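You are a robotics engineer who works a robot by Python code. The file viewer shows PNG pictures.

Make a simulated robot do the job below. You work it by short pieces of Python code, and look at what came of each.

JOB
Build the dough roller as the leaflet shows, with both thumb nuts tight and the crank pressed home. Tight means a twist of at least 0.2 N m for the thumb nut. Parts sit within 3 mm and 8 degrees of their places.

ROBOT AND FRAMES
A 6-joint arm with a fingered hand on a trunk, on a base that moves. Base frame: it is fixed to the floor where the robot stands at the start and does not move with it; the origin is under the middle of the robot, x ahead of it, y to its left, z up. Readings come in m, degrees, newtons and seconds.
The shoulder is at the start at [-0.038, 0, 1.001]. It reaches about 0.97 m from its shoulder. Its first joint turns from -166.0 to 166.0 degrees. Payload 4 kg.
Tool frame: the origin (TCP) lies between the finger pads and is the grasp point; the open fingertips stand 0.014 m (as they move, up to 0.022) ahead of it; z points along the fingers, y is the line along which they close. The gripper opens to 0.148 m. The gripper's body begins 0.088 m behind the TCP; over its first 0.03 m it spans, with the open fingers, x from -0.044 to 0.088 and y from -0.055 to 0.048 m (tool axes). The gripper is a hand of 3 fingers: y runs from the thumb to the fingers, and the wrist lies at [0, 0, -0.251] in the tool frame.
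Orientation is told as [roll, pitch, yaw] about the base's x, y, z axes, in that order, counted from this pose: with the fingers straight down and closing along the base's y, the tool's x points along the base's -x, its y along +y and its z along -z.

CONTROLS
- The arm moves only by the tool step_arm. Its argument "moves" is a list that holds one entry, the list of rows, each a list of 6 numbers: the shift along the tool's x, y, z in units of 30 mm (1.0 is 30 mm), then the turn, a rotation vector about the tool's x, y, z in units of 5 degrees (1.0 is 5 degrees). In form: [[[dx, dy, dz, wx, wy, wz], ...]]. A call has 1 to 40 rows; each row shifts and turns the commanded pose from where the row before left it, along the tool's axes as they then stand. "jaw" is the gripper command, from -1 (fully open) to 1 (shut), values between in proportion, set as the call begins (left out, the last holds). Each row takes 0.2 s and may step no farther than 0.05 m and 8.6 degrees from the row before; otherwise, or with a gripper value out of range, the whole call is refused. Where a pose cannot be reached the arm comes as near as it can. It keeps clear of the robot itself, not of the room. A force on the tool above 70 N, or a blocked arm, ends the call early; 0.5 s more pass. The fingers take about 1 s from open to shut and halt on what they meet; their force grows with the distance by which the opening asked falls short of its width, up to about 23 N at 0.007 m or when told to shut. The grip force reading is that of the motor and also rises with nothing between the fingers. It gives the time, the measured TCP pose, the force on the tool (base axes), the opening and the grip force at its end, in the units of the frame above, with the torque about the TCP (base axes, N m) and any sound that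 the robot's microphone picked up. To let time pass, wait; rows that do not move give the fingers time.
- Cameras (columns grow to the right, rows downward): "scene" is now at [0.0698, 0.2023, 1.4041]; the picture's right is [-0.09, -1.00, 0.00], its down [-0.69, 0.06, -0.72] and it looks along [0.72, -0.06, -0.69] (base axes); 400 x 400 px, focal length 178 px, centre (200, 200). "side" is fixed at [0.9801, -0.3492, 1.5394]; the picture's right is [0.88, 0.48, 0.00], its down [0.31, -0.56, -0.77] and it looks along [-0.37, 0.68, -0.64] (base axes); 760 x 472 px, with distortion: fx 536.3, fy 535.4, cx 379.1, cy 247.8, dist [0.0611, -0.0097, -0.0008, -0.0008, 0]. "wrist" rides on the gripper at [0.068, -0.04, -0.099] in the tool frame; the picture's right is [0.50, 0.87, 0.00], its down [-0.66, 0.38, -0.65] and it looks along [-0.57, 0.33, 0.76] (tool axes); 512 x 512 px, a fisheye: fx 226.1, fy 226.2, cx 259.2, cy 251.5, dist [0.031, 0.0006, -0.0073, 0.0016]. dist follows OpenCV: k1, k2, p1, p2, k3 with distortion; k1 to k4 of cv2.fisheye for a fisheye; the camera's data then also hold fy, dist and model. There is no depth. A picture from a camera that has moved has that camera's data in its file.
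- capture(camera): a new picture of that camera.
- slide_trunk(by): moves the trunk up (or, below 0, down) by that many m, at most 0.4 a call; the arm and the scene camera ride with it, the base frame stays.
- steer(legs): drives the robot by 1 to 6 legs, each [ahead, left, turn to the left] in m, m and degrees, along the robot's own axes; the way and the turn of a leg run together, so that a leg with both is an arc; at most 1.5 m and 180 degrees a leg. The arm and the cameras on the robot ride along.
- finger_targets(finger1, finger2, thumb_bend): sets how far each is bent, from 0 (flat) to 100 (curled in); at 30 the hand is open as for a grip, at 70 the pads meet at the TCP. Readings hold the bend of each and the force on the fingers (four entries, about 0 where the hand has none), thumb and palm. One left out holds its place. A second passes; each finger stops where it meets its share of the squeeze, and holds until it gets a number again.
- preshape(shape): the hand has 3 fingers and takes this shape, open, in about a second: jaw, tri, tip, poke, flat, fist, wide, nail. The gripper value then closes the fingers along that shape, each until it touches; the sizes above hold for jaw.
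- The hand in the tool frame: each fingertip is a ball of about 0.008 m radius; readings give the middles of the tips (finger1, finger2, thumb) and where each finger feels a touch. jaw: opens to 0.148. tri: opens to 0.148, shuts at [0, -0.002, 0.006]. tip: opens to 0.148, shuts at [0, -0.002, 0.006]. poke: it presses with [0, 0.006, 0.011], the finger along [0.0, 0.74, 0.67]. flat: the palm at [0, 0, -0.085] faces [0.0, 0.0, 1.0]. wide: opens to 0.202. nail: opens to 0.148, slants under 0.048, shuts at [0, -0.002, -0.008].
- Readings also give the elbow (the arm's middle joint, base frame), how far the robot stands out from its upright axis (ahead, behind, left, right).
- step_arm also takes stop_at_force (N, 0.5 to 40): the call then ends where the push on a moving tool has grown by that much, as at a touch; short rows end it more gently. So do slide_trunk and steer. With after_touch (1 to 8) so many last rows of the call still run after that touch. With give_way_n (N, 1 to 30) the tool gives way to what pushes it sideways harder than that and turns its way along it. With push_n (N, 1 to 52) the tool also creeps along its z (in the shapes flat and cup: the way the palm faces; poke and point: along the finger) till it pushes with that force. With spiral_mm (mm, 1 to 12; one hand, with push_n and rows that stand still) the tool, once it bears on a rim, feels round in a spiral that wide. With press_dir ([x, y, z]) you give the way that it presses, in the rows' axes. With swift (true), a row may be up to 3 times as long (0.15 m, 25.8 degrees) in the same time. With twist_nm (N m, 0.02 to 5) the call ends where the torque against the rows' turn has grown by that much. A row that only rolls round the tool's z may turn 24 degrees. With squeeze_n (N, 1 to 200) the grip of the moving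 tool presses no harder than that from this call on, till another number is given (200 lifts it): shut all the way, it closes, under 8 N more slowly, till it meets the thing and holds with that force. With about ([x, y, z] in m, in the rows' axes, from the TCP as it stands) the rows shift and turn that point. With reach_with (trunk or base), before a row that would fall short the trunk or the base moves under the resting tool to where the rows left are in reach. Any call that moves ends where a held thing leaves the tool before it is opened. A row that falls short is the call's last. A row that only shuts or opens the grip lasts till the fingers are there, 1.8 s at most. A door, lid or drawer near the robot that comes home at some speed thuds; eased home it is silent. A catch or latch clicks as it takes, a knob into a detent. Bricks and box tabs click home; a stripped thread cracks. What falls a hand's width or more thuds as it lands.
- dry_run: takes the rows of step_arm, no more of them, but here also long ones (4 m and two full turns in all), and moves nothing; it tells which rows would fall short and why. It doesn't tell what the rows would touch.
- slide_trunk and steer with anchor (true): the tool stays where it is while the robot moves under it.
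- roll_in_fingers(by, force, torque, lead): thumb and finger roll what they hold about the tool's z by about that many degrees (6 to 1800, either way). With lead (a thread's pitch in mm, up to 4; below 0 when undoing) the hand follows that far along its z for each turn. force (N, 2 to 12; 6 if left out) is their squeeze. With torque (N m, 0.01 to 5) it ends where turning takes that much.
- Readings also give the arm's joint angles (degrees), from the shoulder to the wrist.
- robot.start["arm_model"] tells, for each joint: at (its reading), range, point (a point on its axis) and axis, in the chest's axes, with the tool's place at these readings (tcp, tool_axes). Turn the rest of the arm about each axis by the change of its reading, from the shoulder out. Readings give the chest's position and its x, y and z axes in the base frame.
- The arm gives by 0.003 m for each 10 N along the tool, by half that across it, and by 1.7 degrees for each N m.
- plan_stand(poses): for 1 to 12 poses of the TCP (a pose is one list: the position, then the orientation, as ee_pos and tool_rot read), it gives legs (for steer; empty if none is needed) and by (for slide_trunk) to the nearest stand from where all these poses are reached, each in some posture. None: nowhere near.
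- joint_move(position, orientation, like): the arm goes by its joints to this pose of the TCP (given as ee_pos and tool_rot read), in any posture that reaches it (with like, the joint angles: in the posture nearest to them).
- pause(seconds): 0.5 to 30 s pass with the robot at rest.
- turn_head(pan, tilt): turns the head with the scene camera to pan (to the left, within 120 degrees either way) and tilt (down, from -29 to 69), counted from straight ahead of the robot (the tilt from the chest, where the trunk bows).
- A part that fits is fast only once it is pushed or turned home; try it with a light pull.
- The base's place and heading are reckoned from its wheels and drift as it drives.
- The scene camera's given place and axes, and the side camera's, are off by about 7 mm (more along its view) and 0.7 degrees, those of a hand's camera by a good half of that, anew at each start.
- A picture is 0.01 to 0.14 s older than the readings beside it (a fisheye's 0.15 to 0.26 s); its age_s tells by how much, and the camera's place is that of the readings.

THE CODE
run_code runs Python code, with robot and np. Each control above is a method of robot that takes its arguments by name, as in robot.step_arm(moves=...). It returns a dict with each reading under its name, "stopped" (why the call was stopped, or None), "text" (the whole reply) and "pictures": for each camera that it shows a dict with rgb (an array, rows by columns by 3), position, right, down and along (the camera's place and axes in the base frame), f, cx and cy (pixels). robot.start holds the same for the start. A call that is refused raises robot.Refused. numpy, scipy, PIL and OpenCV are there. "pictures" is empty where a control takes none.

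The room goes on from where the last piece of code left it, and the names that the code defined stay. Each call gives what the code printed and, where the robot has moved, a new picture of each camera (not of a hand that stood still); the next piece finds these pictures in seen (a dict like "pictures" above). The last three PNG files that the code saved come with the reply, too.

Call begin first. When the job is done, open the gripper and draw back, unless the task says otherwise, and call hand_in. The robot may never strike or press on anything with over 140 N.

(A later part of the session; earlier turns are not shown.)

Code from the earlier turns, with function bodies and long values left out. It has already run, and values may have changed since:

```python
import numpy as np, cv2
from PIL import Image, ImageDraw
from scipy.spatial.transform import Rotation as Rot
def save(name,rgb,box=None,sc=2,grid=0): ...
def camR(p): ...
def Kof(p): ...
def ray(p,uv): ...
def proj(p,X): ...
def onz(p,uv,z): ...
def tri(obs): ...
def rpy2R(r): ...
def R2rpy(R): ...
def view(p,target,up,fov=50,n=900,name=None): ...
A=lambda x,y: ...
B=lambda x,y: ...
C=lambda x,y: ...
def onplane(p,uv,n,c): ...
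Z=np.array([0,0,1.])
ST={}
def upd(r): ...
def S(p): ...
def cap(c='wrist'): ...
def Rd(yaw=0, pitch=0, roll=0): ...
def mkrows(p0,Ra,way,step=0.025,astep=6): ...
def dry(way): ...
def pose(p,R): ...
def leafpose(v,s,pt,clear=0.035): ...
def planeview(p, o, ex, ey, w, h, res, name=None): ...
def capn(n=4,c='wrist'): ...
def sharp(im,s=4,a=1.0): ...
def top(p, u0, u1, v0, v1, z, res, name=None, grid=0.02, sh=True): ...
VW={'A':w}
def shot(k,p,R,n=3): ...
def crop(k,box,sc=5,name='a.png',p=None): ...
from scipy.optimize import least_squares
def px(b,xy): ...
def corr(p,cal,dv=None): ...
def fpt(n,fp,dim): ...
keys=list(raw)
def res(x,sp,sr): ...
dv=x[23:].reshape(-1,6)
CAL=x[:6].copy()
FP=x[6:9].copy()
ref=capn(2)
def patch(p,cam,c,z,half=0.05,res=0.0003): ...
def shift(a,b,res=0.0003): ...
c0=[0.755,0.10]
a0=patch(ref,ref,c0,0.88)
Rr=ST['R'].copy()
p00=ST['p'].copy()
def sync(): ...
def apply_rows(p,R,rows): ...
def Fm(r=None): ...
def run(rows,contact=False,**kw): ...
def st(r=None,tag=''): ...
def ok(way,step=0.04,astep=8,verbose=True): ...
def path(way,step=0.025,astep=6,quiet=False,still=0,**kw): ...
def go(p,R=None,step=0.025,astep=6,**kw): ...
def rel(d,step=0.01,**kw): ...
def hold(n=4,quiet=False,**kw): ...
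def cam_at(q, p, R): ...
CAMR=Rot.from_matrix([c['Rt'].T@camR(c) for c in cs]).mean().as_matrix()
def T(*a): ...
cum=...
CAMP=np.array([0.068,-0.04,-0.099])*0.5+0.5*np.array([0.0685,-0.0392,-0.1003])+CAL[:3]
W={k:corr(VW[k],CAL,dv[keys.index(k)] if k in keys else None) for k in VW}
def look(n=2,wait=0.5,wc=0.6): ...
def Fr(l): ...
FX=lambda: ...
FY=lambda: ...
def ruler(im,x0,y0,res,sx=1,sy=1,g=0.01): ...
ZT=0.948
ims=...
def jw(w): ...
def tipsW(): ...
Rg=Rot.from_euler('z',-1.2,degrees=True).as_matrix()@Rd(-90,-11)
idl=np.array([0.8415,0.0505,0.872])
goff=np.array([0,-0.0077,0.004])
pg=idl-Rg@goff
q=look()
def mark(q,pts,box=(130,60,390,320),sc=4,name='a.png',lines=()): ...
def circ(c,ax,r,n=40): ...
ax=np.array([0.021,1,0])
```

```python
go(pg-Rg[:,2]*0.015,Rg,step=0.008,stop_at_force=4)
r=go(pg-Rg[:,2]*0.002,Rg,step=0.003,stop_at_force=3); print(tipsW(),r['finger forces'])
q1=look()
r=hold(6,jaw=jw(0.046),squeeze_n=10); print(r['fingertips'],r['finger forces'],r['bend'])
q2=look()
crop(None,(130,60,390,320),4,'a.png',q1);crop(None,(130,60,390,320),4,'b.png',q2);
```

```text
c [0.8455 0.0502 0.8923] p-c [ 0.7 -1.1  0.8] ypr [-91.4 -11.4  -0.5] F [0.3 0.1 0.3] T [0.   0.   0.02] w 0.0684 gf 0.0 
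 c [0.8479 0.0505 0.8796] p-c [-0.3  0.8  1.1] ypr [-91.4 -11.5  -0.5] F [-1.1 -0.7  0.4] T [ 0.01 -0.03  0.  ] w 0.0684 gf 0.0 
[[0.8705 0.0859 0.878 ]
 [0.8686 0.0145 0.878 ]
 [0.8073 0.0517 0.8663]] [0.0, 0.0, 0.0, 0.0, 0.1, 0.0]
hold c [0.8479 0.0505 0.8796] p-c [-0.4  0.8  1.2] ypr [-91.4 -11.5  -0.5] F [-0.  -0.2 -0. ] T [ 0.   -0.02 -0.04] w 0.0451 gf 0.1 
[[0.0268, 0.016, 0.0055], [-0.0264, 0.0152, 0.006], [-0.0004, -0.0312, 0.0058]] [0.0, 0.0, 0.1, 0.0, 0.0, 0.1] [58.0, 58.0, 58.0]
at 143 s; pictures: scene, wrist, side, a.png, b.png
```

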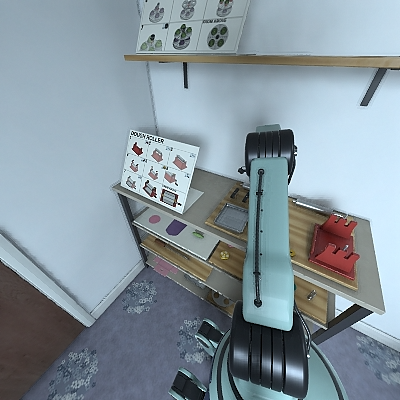

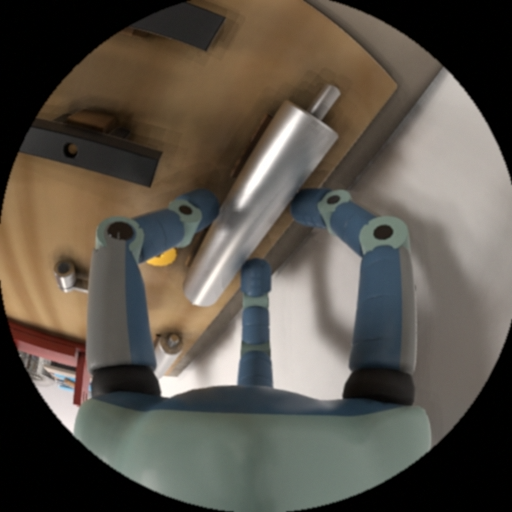

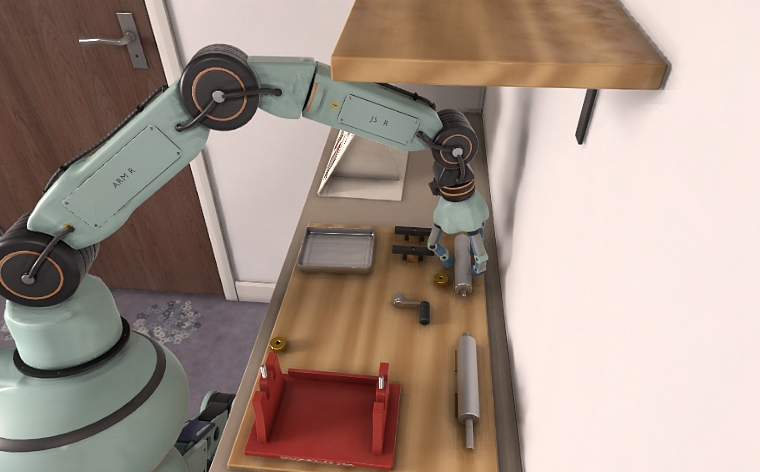

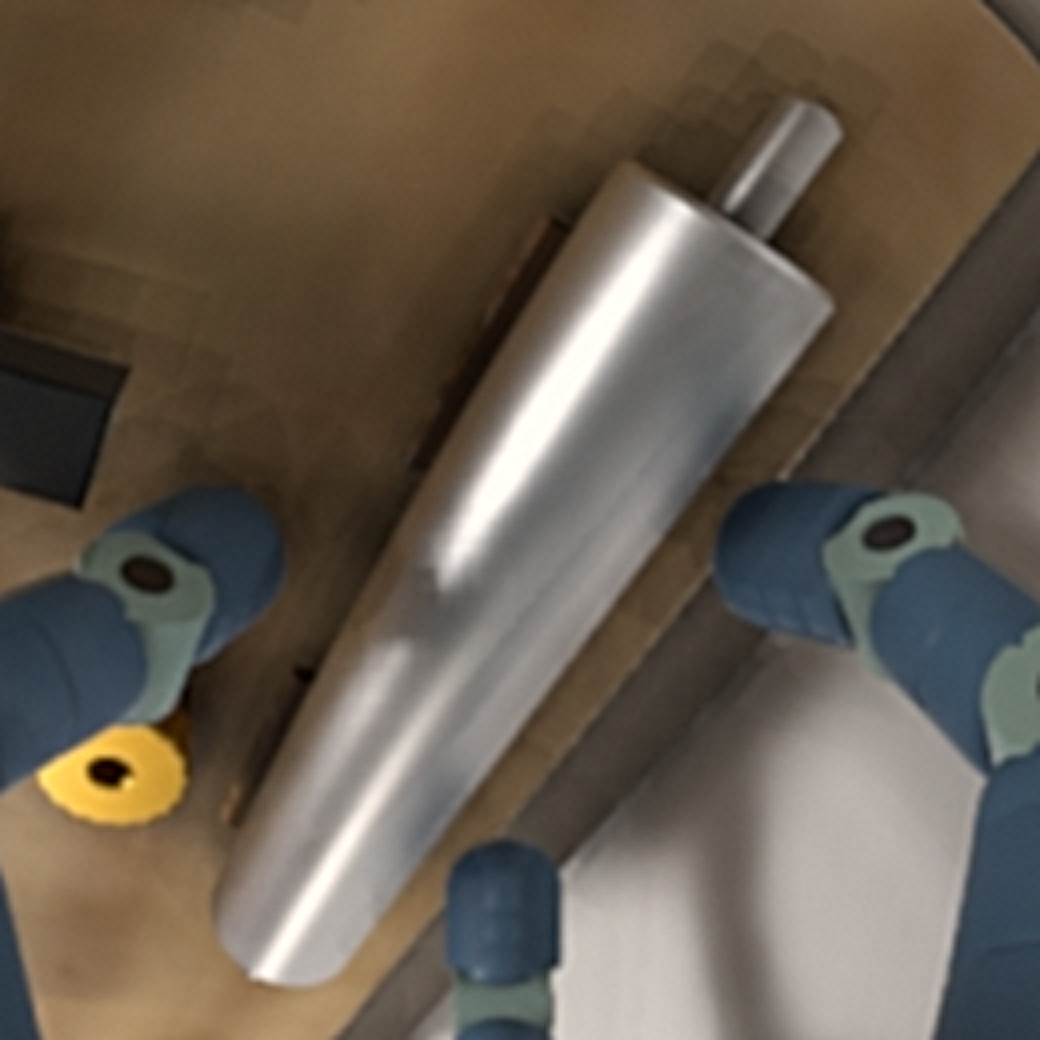

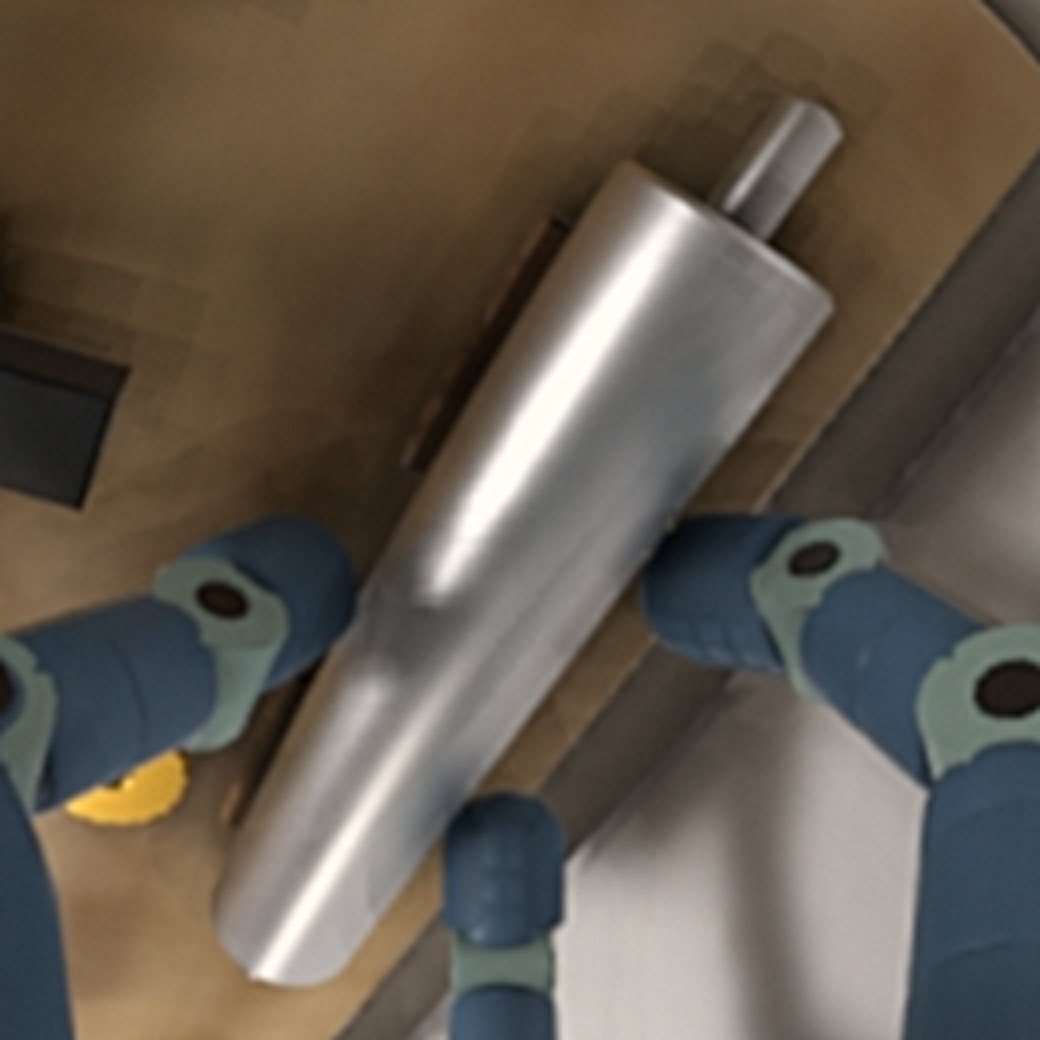

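```python
go(pg-Rg[:,2]*0.0005,Rg)
r=hold(8,jaw=1,squeeze_n=16); print(r['text'])
q1=look()
rel([0,0,0.012],step=0.003,contact=True); r=hold(5); print(r['fingertips'],r['finger forces'])
q2=look()
crop(None,(130,60,390,320),4,'a.png',q1);crop(None,(130,60,390,320),4,'b.png',q2);
```

```text
c [0.8483 0.0503 0.8781] p-c [ 0.5 -0.2  1.3] ypr [-91.6 -11.2   0.1] F [-0.2  0.4 -0.2] T [0.01 0.03 0.03] w 0.0451 gf 0.0 
hold c [0.8483 0.0503 0.8781] p-c [ 0.3 -0.5  0.9] ypr [-91.4 -11.4  -0.1] F [ 1.5 -0.7  0.7] T [ 0.02 -0.02 -0.07] w 0.0299 gf 16.2 
    {'touch': [[0.0129, 0.0046, 0.0031], [-0.0025, 0.0057, 0.0066], [-0.0001, -0.0251, 0.0068]]}
clock: 146.1
ee_pos: [0.7597, 0.3814, 0.879]
tool_rot: [11.4, 0.2, -68.1]
force: [2.7, 0.5, 0.4]
mean force: [1.65, -0.06, 0.68]
ft_torque: [0.03, -0.01, -0.07]
gripper_width: 0.0299
gripper_force: 16.2
shape: jaw
bend: [67.0, 71.0, 59.0]
finger forces: [4.6, 10.6, 0.0, 0.1, 11.3, 0.0]
fingertips: [[0.0135, 0.0099, 0.0026], [-0.0022, 0.0103, 0.0048], [-0.0002, -0.0303, 0.006]]
touch: [[0.0129, 0.0046, 0.0031], [-0.0025, 0.0057, 0.0066], [-0.0001, -0.0251, 0.0068]]
joint angles: [75.9, 43.7, 0.0, 67.1, 9.6, 55.7, 12.3]
elbow: [0.4418, 0.1741, 1.2263]
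joints allow a turn about the tool's z of: [160.0, -180.0]
trunk travel left (down, up): [-0.15, 0.167]
robot x, y, heading: [0.2148, -0.0071, 113.3]
stands out: [0.26, 0.316, 0.35, 0.688]
chest position: [0.2431, -0.0675, 1.0065]
chest axes: [[-0.3878, 0.9007, -0.196], [-0.9185, -0.3954, 0.0002], [-0.0773, 0.1801, 0.9806]]
head pan, tilt: [-60.0, 40.0]
 c [0.8483 0.0503 0.8901] p-c [ 0.7 -1.2  1.4] ypr [-91.1 -10.9  -0.1] F [ 0.   0.5 -3.3] T [-0.02 -0.01  0.  ] w 0.0289 gf 16.2 
    {'touch': [None, [0.0021, 0.0059, 0.0034], [-0.0001, -0.0252, 0.007]]}
hold c [0.8483 0.0503 0.8901] p-c [ 0.8 -1.2  1.4] ypr [-91.1 -10.9  -0.1] F [ 0.  -0.  -2.9] T [-0.02 -0.01 -0.01] w 0.0288 gf 16.1 
    {'touch': [None, [0.0019, 0.0047, 0.0038], [0.0001, -0.0241, 0.0074]]}
[[0.012, 0.0084, 0.0025], [0.0004, 0.0082, 0.0043], [-0.0002, -0.0303, 0.006]] [0.1, 17.9, 0.1, 0.0, 17.4, 0.0]
at 149 s; pictures: scene, wrist, side, a.png, b.png
```

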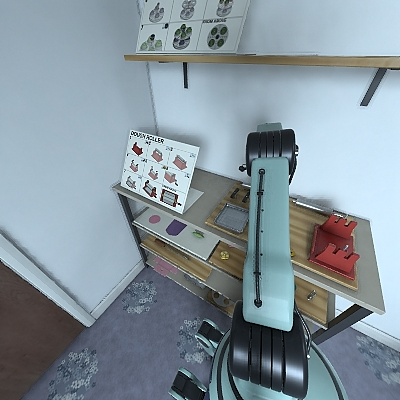

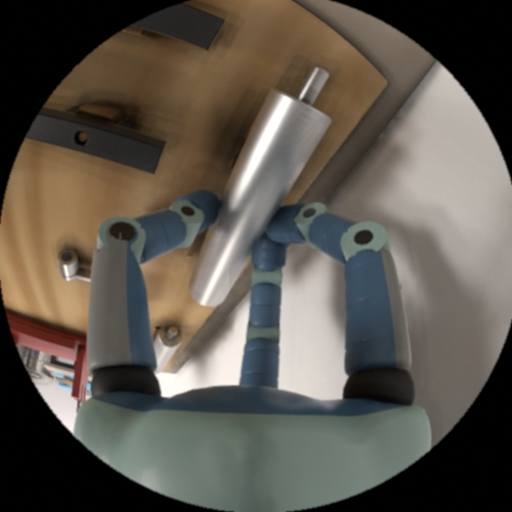

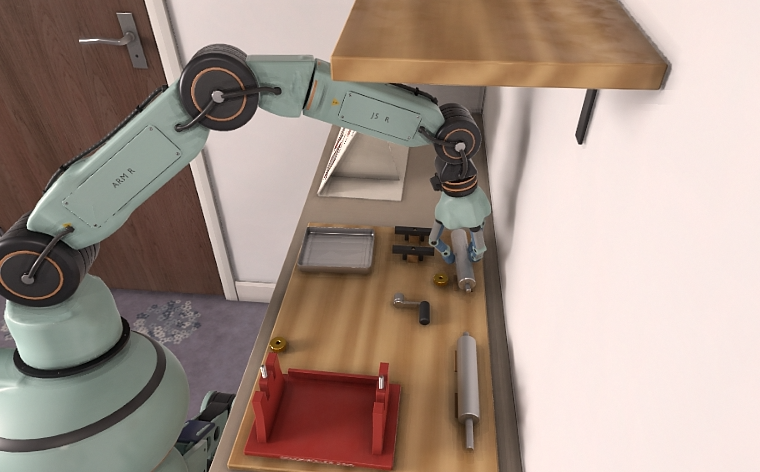

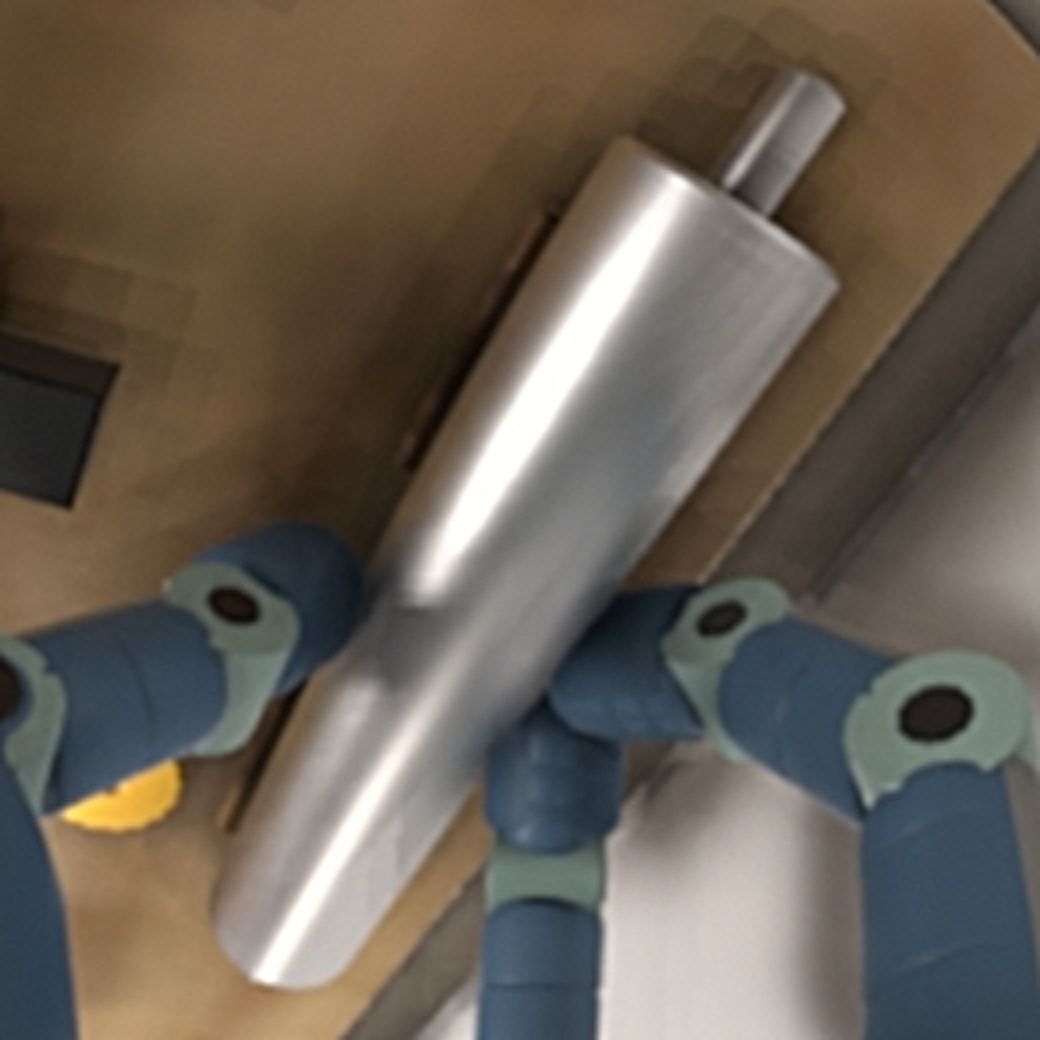

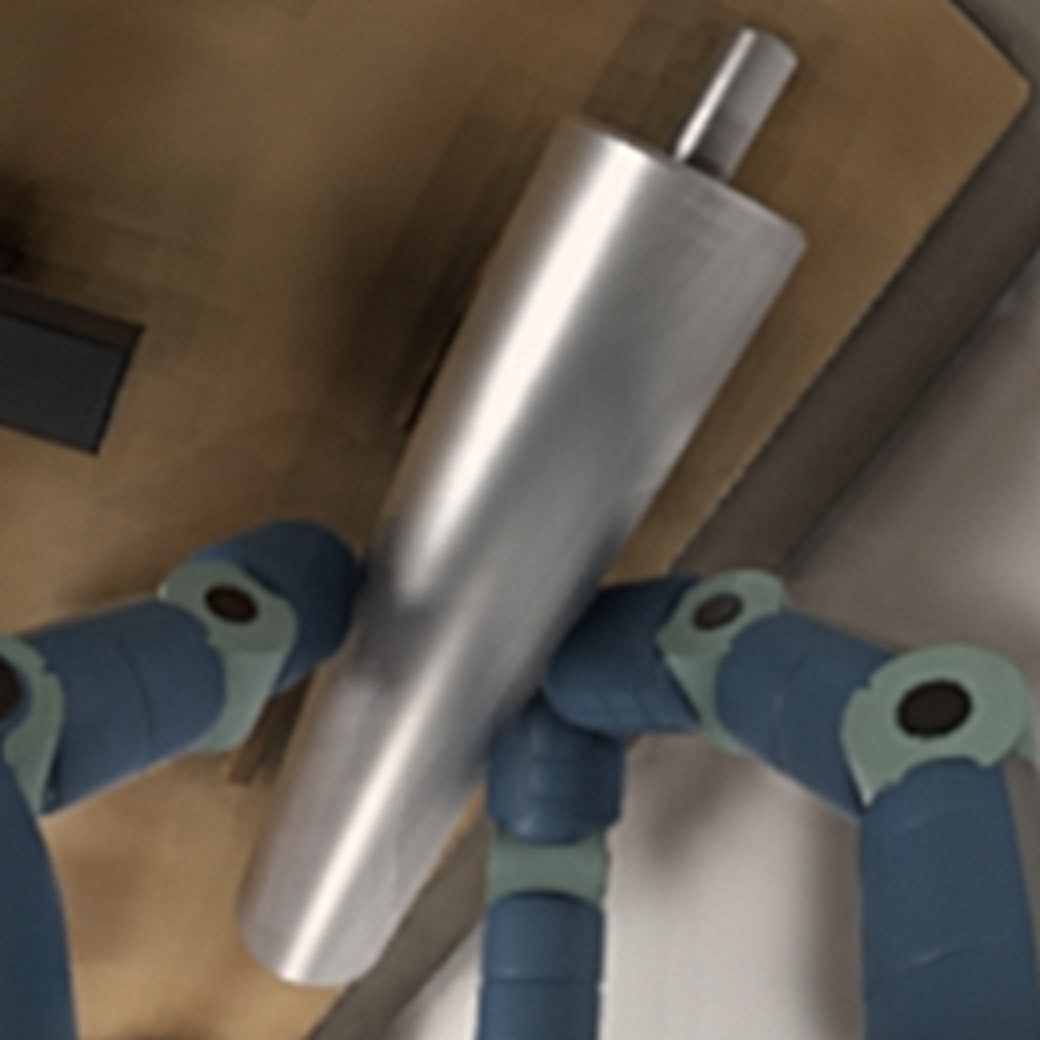

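```python
def fitcyl(obs,c,a,prior=(0.01,0.2),verbose=True):
    # obs: (cam,kind,uv,r,t): 'sil' silhouette of radius r ; 'rim' point on circle radius r at t along axis ; 'pt' axis point at t
    a=np.array(a,float);a/=np.linalg.norm(a); e1=np.cross(a,[0.2,0.3,0.93]);e1/=np.linalg.norm(e1);e2=np.cross(a,e1)
    rays=[(o[0]['position'],ray(o[0],o[2])) for o in obs]
    def un(x):
        A_=a+x[3]*e1+x[4]*e2; return c+x[:3],A_/np.linalg.norm(A_)
    def f(x):
        C_,A_=un(x);out=[]
        for (o,d),(q,k,uv,r_,t) in zip(rays,obs):
            if k=='sil':
                n=np.cross(d,A_);n/=np.linalg.norm(n); out.append((abs(n@(C_-o))-r_)/0.0003)
            elif k=='pt':
                out+=list((proj(q,C_+A_*t)-uv)/0.5)
            elif k=='rim':
                pp=proj(q,circ(C_+A_*t,A_,r_,400)); out.append(np.min(np.linalg.norm(pp-uv,axis=1))/0.5)
        return np.r_[out,x[:3]/prior[0],x[3:]/prior[1]]
    s_=least_squares(f,np.zeros(5),x_scale=[1e-3]*3+[1e-2]*2,diff_step=None)
    C_,A_=un(s_.x); 
    if verbose: print('C',C_,'A',A_,'res',np.round(s_.fun[:-5],1),'sd',np.sqrt(np.diag(np.linalg.pinv(s_.jac.T@s_.jac))))
    return C_,A_
b4=(130,60,4)
ob=[(q2,'sil',px(b4,t),0.015,0) for t in [(563,125),(470,305),(395,485),(243,890),(805,250),(660,490),(480,780),(385,940)]]
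ob+=[(q2,'pt',px(b4,(770,45)),0,0.088),(q2,'rim',px(b4,(310,985)),0.015,-0.07),(q2,'rim',px(b4,(566,120)),0.015,0.07),(q2,'rim',px(b4,(805,240)),0.015,0.07)]
C_,A_=fitcyl(ob,idl+[0,0,0.012],ax)
ob=[(q1,'sil',px(b4,t),0.015,0) for t in [(618,140),(510,305),(400,500),(218,890),(838,285),(690,490),(480,780),(350,955)]]
ob+=[(q1,'pt',px(b4,(817,86)),0,0.088),(q1,'rim',px(b4,(290,989)),0.015,-0.07),(q1,'rim',px(b4,(620,137)),0.015,0.07),(q1,'rim',px(b4,(838,280)),0.015,0.07)]
fitcyl(ob,idl,ax);
```

```text
C [0.8402 0.0517 0.8822] A [-0.0756  0.9971  0.013 ] res [-0.3  1.6 -0.2 -2.3 -0.6  0.1 -1.7 -1.5 -1.1 -1.2  1.1  0.9  1.9] sd [0.0002 0.0001 0.0004 0.0044 0.0065]
C [0.8408 0.051  0.8707] A [ 0.0109  0.9999 -0.0003] res [-1.   1.4  1.7 -3.3 -0.1  0.3 -0.1 -2.8 -0.2 -1.3  1.   0.8  0.5] sd [0.0002 0.0001 0.0004 0.0051 0.0064]
at 149 s; pictures: none, as the robot has not moved
```

```python
def rot_about(pt,axis,deg):
    Q=Rot.from_rotvec(np.array(axis,float)/np.linalg.norm(axis)*np.radians(deg)).as_matrix()
    return np.array(pt)+Q@(ST['cp']-np.array(pt)),Q@ST['cR']
p_,R_=rot_about(C_,Z,-5.3); go(p_+[0.001,-0.001,0],R_,astep=2,contact=True)
r=rel([0,0,-0.0135],step=0.002,stop_at_force=3.0,contact=True); hold(4)
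r=hold(8,jaw=jw(0.062)); print(r['fingertips'])
go(pg-Rg[:,2]*0.0005+[0,0,-0.0005],Rg)
q1=look()
mark(q1,list(tipsW()),(130,60,390,320),4,lines=[circ(idl+ax*t,ax,r_) for t,r_ in [(0.088,0.004),(-0.088,0.004),(0.07,0.015),(-0.07,0.015)]])
```

```text
c [0.8491 0.0486 0.8901] p-c [0.7 0.4 1.3] ypr [-96.8 -10.9  -1.3] F [-0.2  0.6 -3.2] T [-0.03 -0.06  0.01] w 0.0288 gf 16.3 
    {'touch': [None, [0.0022, 0.0053, 0.0043], [0.0002, -0.0243, 0.0064]]}
 c [0.8496 0.0493 0.8798] p-c [0. 0. 0.] ypr [-96.7 -10.9  -1.3] F [ 1.1 -0.2 -3.3] T [ 0.   -0.02  0.04] w 0.0285 gf 15.6 STOP stopped in row 7: the force on the tool changed by as much as was aske
    {'touch': [None, [0.0022, 0.0052, 0.0043], [-0.0003, -0.0251, 0.0072]]}
hold c [0.8496 0.0493 0.8798] p-c [-0.6  0.1  0.6] ypr [-96.7 -10.9  -1.3] F [ 2.  -0.5 -1.9] T [-0.03 -0.09  0.  ] w 0.0285 gf 15.9 
    {'touch': [None, [0.0022, 0.0046, 0.0043], [-0.0002, -0.0244, 0.0067]]}
hold c [0.8496 0.0493 0.8798] p-c [-0.9  0.   0.5] ypr [-96.7 -10.9  -1.3] F [ 0.6  0.2 -0.1] T [-0.   -0.01 -0.02] w 0.0619 gf 0.1 
[[0.0329, 0.0196, 0.0068], [-0.034, 0.0201, 0.0061], [-0.0002, -0.0389, 0.0063]]
 c [0.8481 0.0501 0.877 ] p-c [-0.1 -0.3 -0.4] ypr [-91.2 -11.   -0.2] F [ 1.1 -0.7 -0.6] T [-0.01  0.03  0.01] w 0.0619 gf 0.1
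at 157 s; pictures: scene, wrist, side, a.png
```

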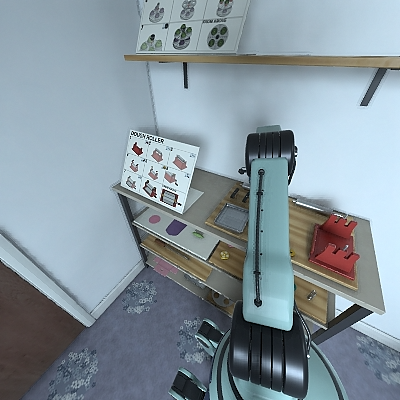

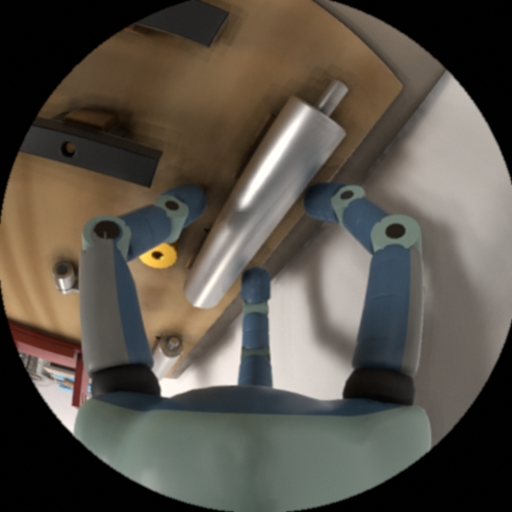

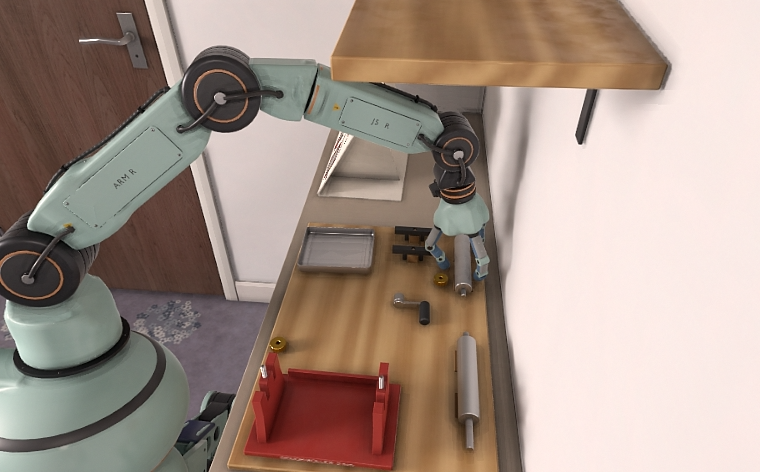

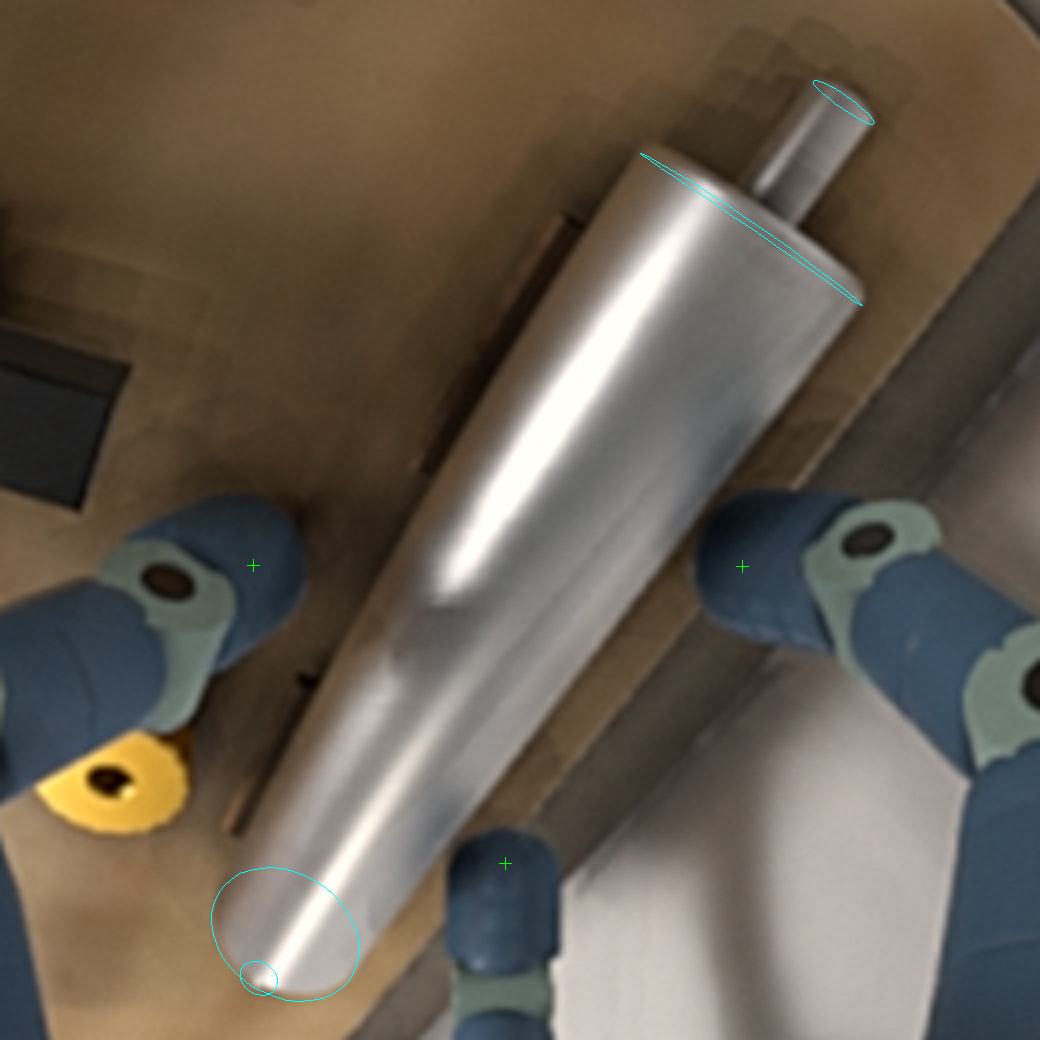

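```python
def fing(f1=None,f2=None,th=None,quiet=False):
    kw={k:v for k,v in dict(finger1=f1,finger2=f2,thumb_bend=th).items() if v is not None}
    r=upd(robot.finger_targets(**kw))
    if not quiet: fs()
    return r
def fs():
    r=ST['r']; print('   bend',r['bend'],'ff',r['finger forces'],'tips',np.round(np.array(r['fingertips'])*1000,1).tolist(),'F',np.round(Fm(),1))
rel([0,0.0013,0],quiet=True)
fing(59,59,58); fing(61,61,70); hold(4); fs()
rel([0,0,0.012],step=0.003,contact=True); r=hold(5); fs()
q2=look()
crop(None,(130,60,390,320),4,'a.png',q2);
```

```text
bend [59.0, 60.0, 57.0] ff [0.6, 0.8, 0.1, 0.1, 0.1, 0.0] tips [[24.4, 15.3, 5.7], [-22.7, 14.2, 5.0], [-0.1, -31.7, 5.3]] F [0.5 0.1 0. ]
   bend [60.0, 60.0, 66.0] ff [2.4, 2.5, 0.0, 0.1, 12.8, 0.0] tips [[22.1, 13.9, 6.7], [-21.6, 14.3, 4.4], [-0.1, -27.1, 11.9]] F [0.6 0.  3.7]
hold c [0.8481 0.0514 0.877 ] p-c [-1.5 -1.   3. ] ypr [-91.4 -10.8  -0.5] F [0.7 0.  5.9] T [-0.03  0.12 -0.02] w 0.0313 gf 11.3 
    {'touch': [[0.0221, 0.0076, 0.0067], [-0.0219, 0.0069, 0.0083], [-0.0006, -0.026, 0.0143]]}
   bend [61.0, 60.0, 66.0] ff [4.3, 5.3, 0.0, 0.0, 13.8, 0.0] tips [[22.0, 13.5, 5.9], [-21.5, 13.3, 6.0], [-0.3, -27.3, 11.6]] F [0.7 0.  5.9]
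 c [0.8481 0.0514 0.889 ] p-c [-0.1  0.4  0. ] ypr [-91.4 -10.9  -0.4] F [-1.4 -0.6 -1.3] T [-0.   -0.01 -0.02] w 0.0296 gf 4.6 
    {'touch': [[0.0215, 0.0099, 0.0139], [-0.0216, 0.0085, 0.0142], [0.0001, -0.0196, 0.0132]]}
hold c [0.8481 0.0514 0.889 ] p-c [-0.5  0.4  0.5] ypr [-91.4 -10.9  -0.4] F [-1.1 -0.1  0.5] T [ 0.02  0.01 -0.03] w 0.0299 gf 7.9 
    {'touch': [[0.0241, 0.0067, 0.0151], [-0.0237, 0.0066, 0.0147], [-0.0002, -0.0206, 0.0148]]}
   bend [61.0, 60.0, 69.0] ff [4.1, 3.1, 0.0, 0.0, 8.4, 0.0] tips [[22.0, 12.3, 6.9], [-22.3, 12.4, 7.0], [-0.2, -26.8, 13.8]] F [-1.1 -0.1  0.5]
at 164 s; pictures: scene, wrist, side, a.png
```

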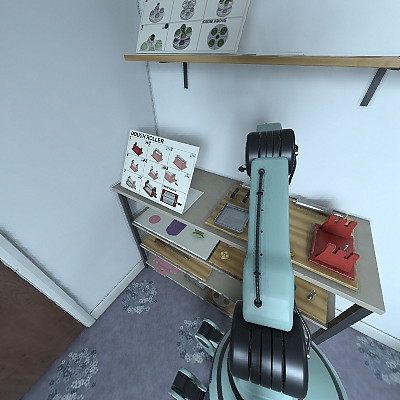

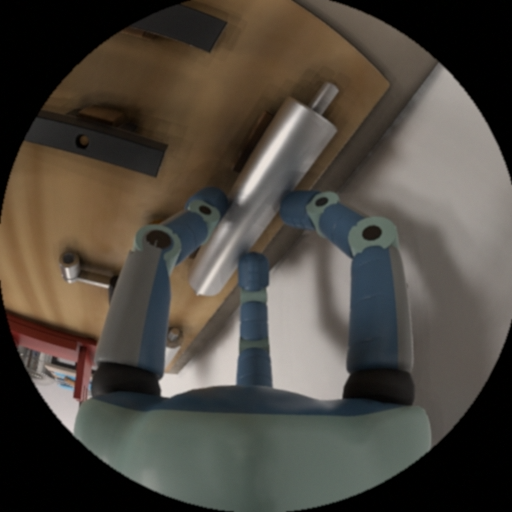

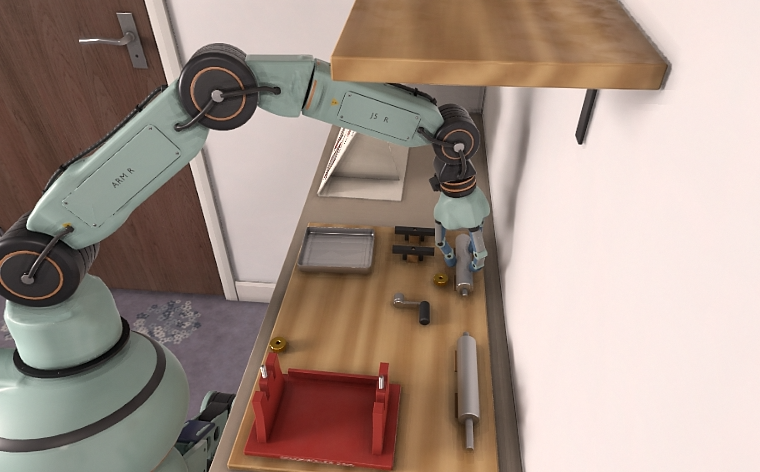

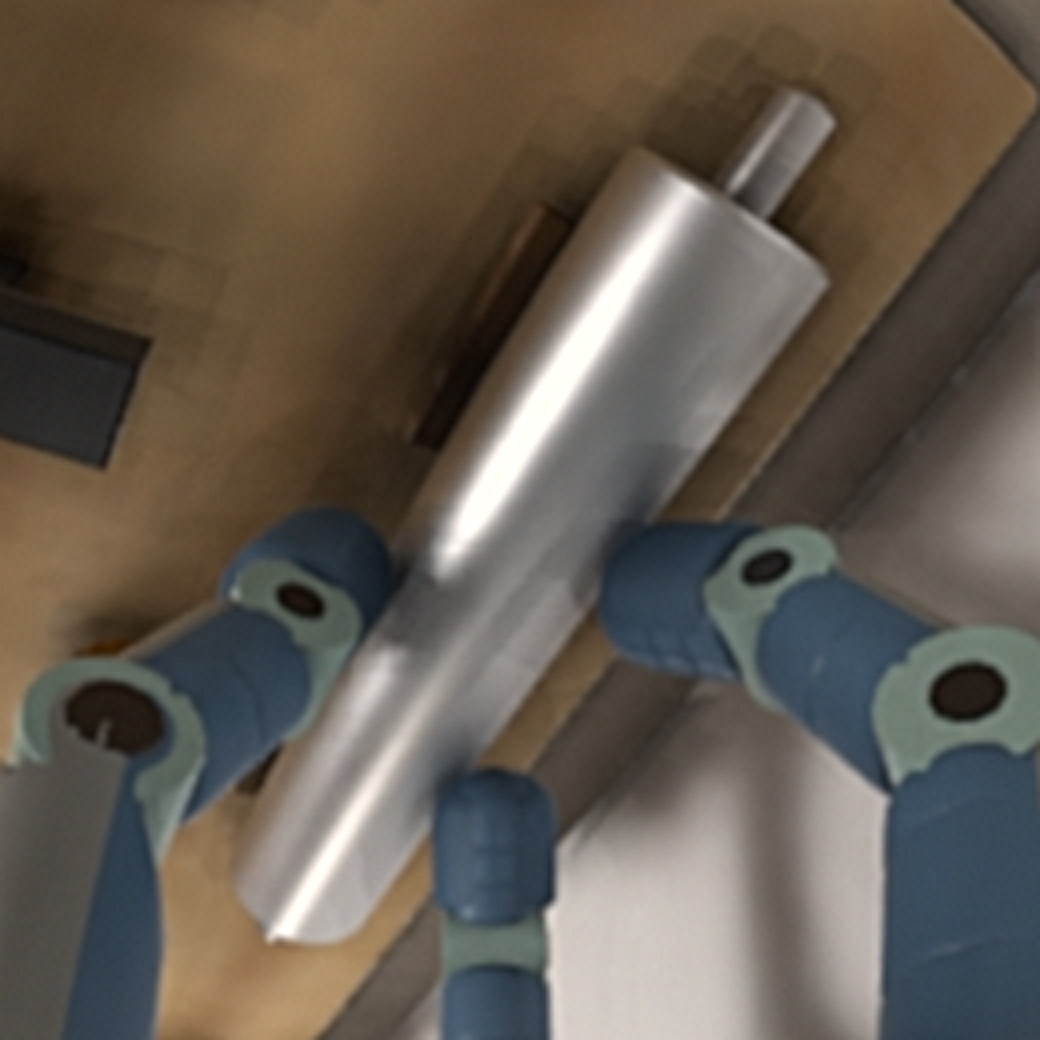

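```python
r=hold(7,jaw=jw(0.062)); fs()
go(pg+[0,0.0013,-0.001],Rg,step=0.003)
for w_ in [0.046,0.040,0.035]:
    r=hold(6,jaw=jw(w_),squeeze_n=200); fs()
q1=look(); crop(None,(130,60,390,320),4,'a.png',q1);
```

```text
hold c [0.8481 0.0514 0.889 ] p-c [-0.1  0.4  0.2] ypr [-91.4 -10.9  -0.4] F [-0.4 -0.3 -0.2] T [0.02 0.04 0.03] w 0.0631 gf 0.0 
   bend [53.0, 53.0, 53.0] ff [0.0, 0.1, 0.0, 0.1, 0.0, 0.1] tips [[33.8, 19.7, 6.0], [-34.4, 19.8, 6.4], [-0.1, -39.4, 5.9]] F [-0.4 -0.3 -0.2]
 c [0.8481 0.0515 0.8765] p-c [-0.3 -0.3  0.2] ypr [-91.4 -10.9  -0.4] F [-0.3 -0.3  0.6] T [-0.02  0.01 -0.01] w 0.0627 gf 0.0 
hold c [0.8481 0.0515 0.8765] p-c [0.5 0.1 0.6] ypr [-91.4 -10.9  -0.4] F [0.4 0.  0. ] T [ 0.01 -0.01 -0.02] w 0.0455 gf 0.0 
   bend [57.0, 57.0, 58.0] ff [0.2, 0.1, 0.1, 0.0, 0.0, 0.0] tips [[27.0, 15.9, 6.2], [-28.2, 16.2, 5.2], [-0.1, -30.9, 6.2]] F [0.4 0.  0. ]
hold c [0.8481 0.0515 0.8765] p-c [0.5 0.  0.5] ypr [-91.4 -10.9  -0.4] F [ 0.1  0.3 -0.2] T [-0.01  0.   -0.04] w 0.0414 gf 3.8 
    {'touch': [[0.0227, 0.0076, 0.0044], [-0.0229, 0.0074, 0.0049], [0.0, -0.0214, 0.0058]]}
   bend [60.0, 60.0, 59.0] ff [1.0, 1.0, 0.0, 0.0, 1.6, 0.0] tips [[23.5, 15.1, 4.6], [-23.0, 15.0, 5.5], [0.1, -27.8, 6.1]] F [ 0.1  0.3 -0.2]
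hold c [0.8481 0.0515 0.8765] p-c [0.4 0.1 0.4] ypr [-91.4 -10.9  -0.4] F [0.1 0.2 0. ] T [ 0.04 -0.02  0.08] w 0.0357 gf 4.2 
    {'touch': [[0.0174, 0.0078, 0.0038], [-0.0175, 0.008, 0.0038], [-0.0001, -0.0218, 0.0063]]}
   bend [63.0, 63.0, 60.0] ff [2.2, 2.2, 0.0, 0.0, 4.9, 0.0] tips [[16.7, 14.6, 3.1], [-16.7, 13.4, 3.7], [-1.0, -27.2, 6.7]] F [0.1 0.2 0. ]
at 173 s; pictures: scene, wrist, side, a.png
```

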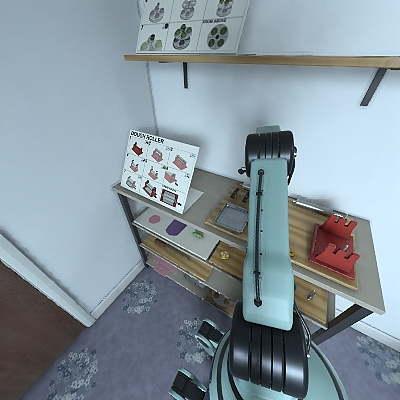

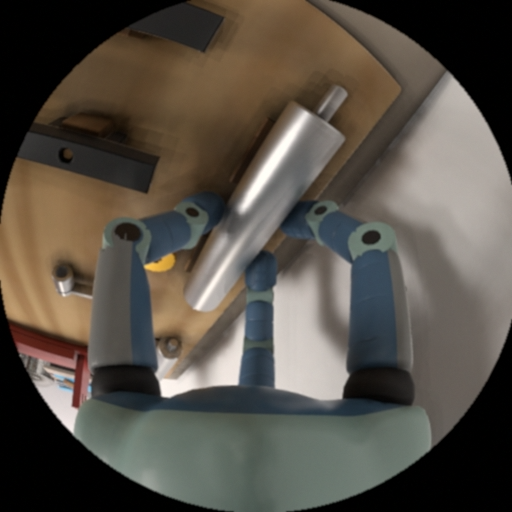

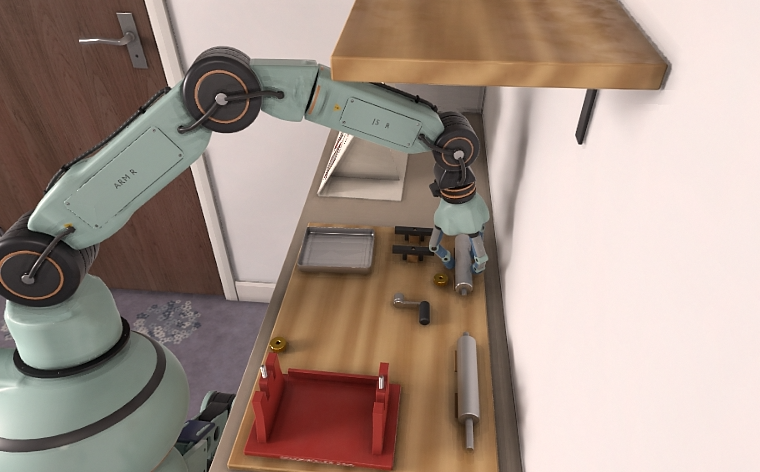

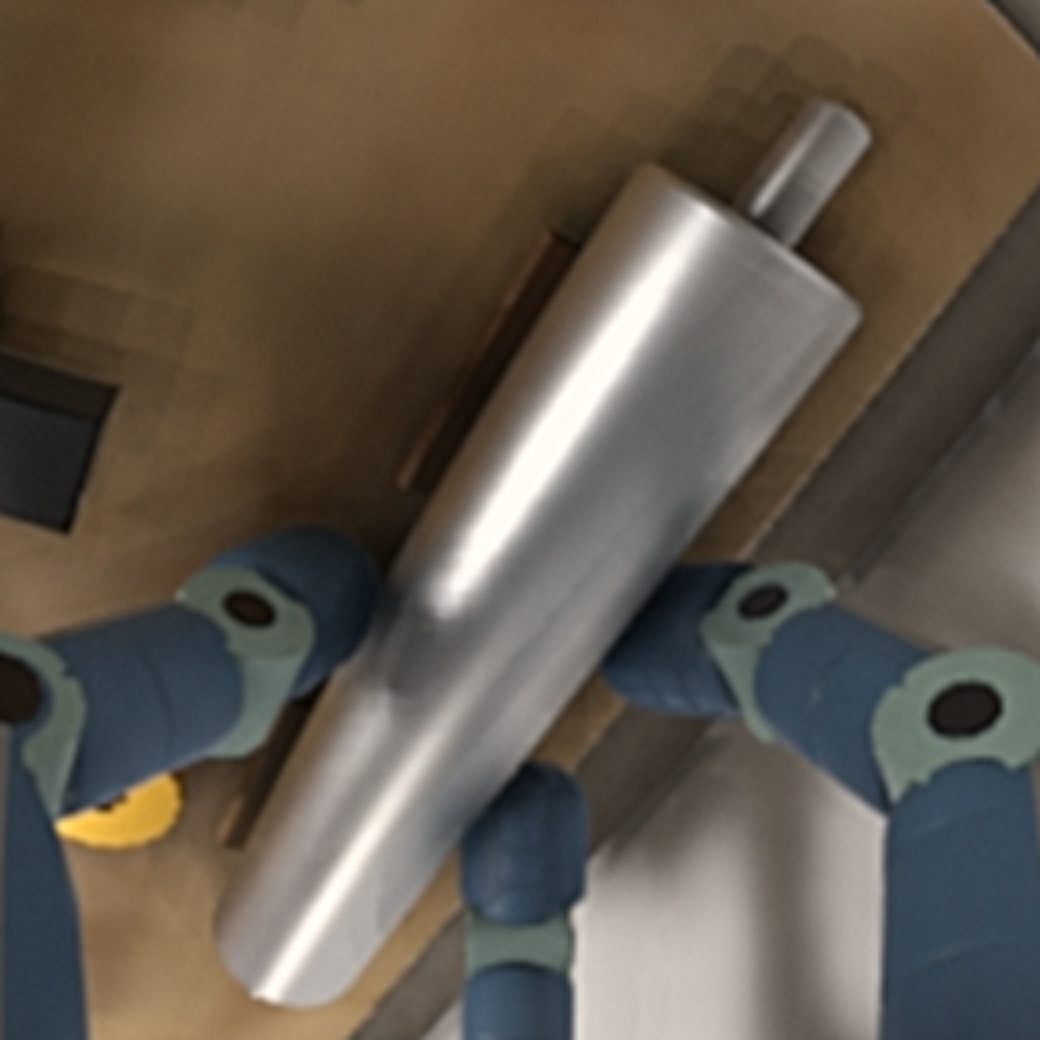

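```python
r=hold(6,jaw=jw(0.0312)); fs()
rel([0,0,0.012],step=0.003,contact=True); r=hold(5); fs()
q2=look()
crop(None,(130,60,390,320),4,'a.png',q2);
```

```text
hold c [0.8481 0.0515 0.8765] p-c [0.7 0.1 0.2] ypr [-91.3 -11.   -0.3] F [ 0.2 -0.1 -0. ] T [-0.01 -0.05  0.  ] w 0.0334 gf 7.1 
    {'touch': [[0.009, 0.0062, 0.0019], [-0.0102, 0.0068, 0.0013], [0.0011, -0.0215, 0.0054]]}
   bend [68.0, 68.0, 60.0] ff [4.1, 4.0, 0.1, 0.1, 7.8, 0.0] tips [[9.9, 12.3, 2.0], [-10.3, 12.5, 1.7], [0.7, -28.5, 7.3]] F [ 0.2 -0.1 -0. ]
 c [0.8481 0.0515 0.8885] p-c [ 1.  -0.7 -1.5] ypr [-91.3 -11.   -0.3] F [-0.6  0.5 -3.4] T [ 0.02 -0.01 -0.02] w 0.0339 gf 10.6 
    {'touch': [[0.0096, 0.0072, 0.0019], [-0.0094, 0.0066, 0.0022], [-0.0003, -0.0225, 0.0058]]}
hold c [0.8481 0.0515 0.8885] p-c [ 1.  -0.5 -1.5] ypr [-91.3 -10.9  -0.3] F [-0.3 -0.  -2.9] T [0.03 0.01 0.  ] w 0.034 gf 8.3 
    {'touch': [[0.0108, 0.0064, 0.0021], [-0.0118, 0.0069, 0.0023], [0.0008, -0.0224, 0.0065]]}
   bend [67.0, 67.0, 60.0] ff [4.3, 4.3, 0.0, 0.0, 9.2, 0.0] tips [[11.2, 13.3, 2.4], [-11.3, 14.1, 1.9], [-0.5, -28.1, 7.2]] F [-0.3 -0.  -2.9]
at 178 s; pictures: scene, wrist, side, a.png
```

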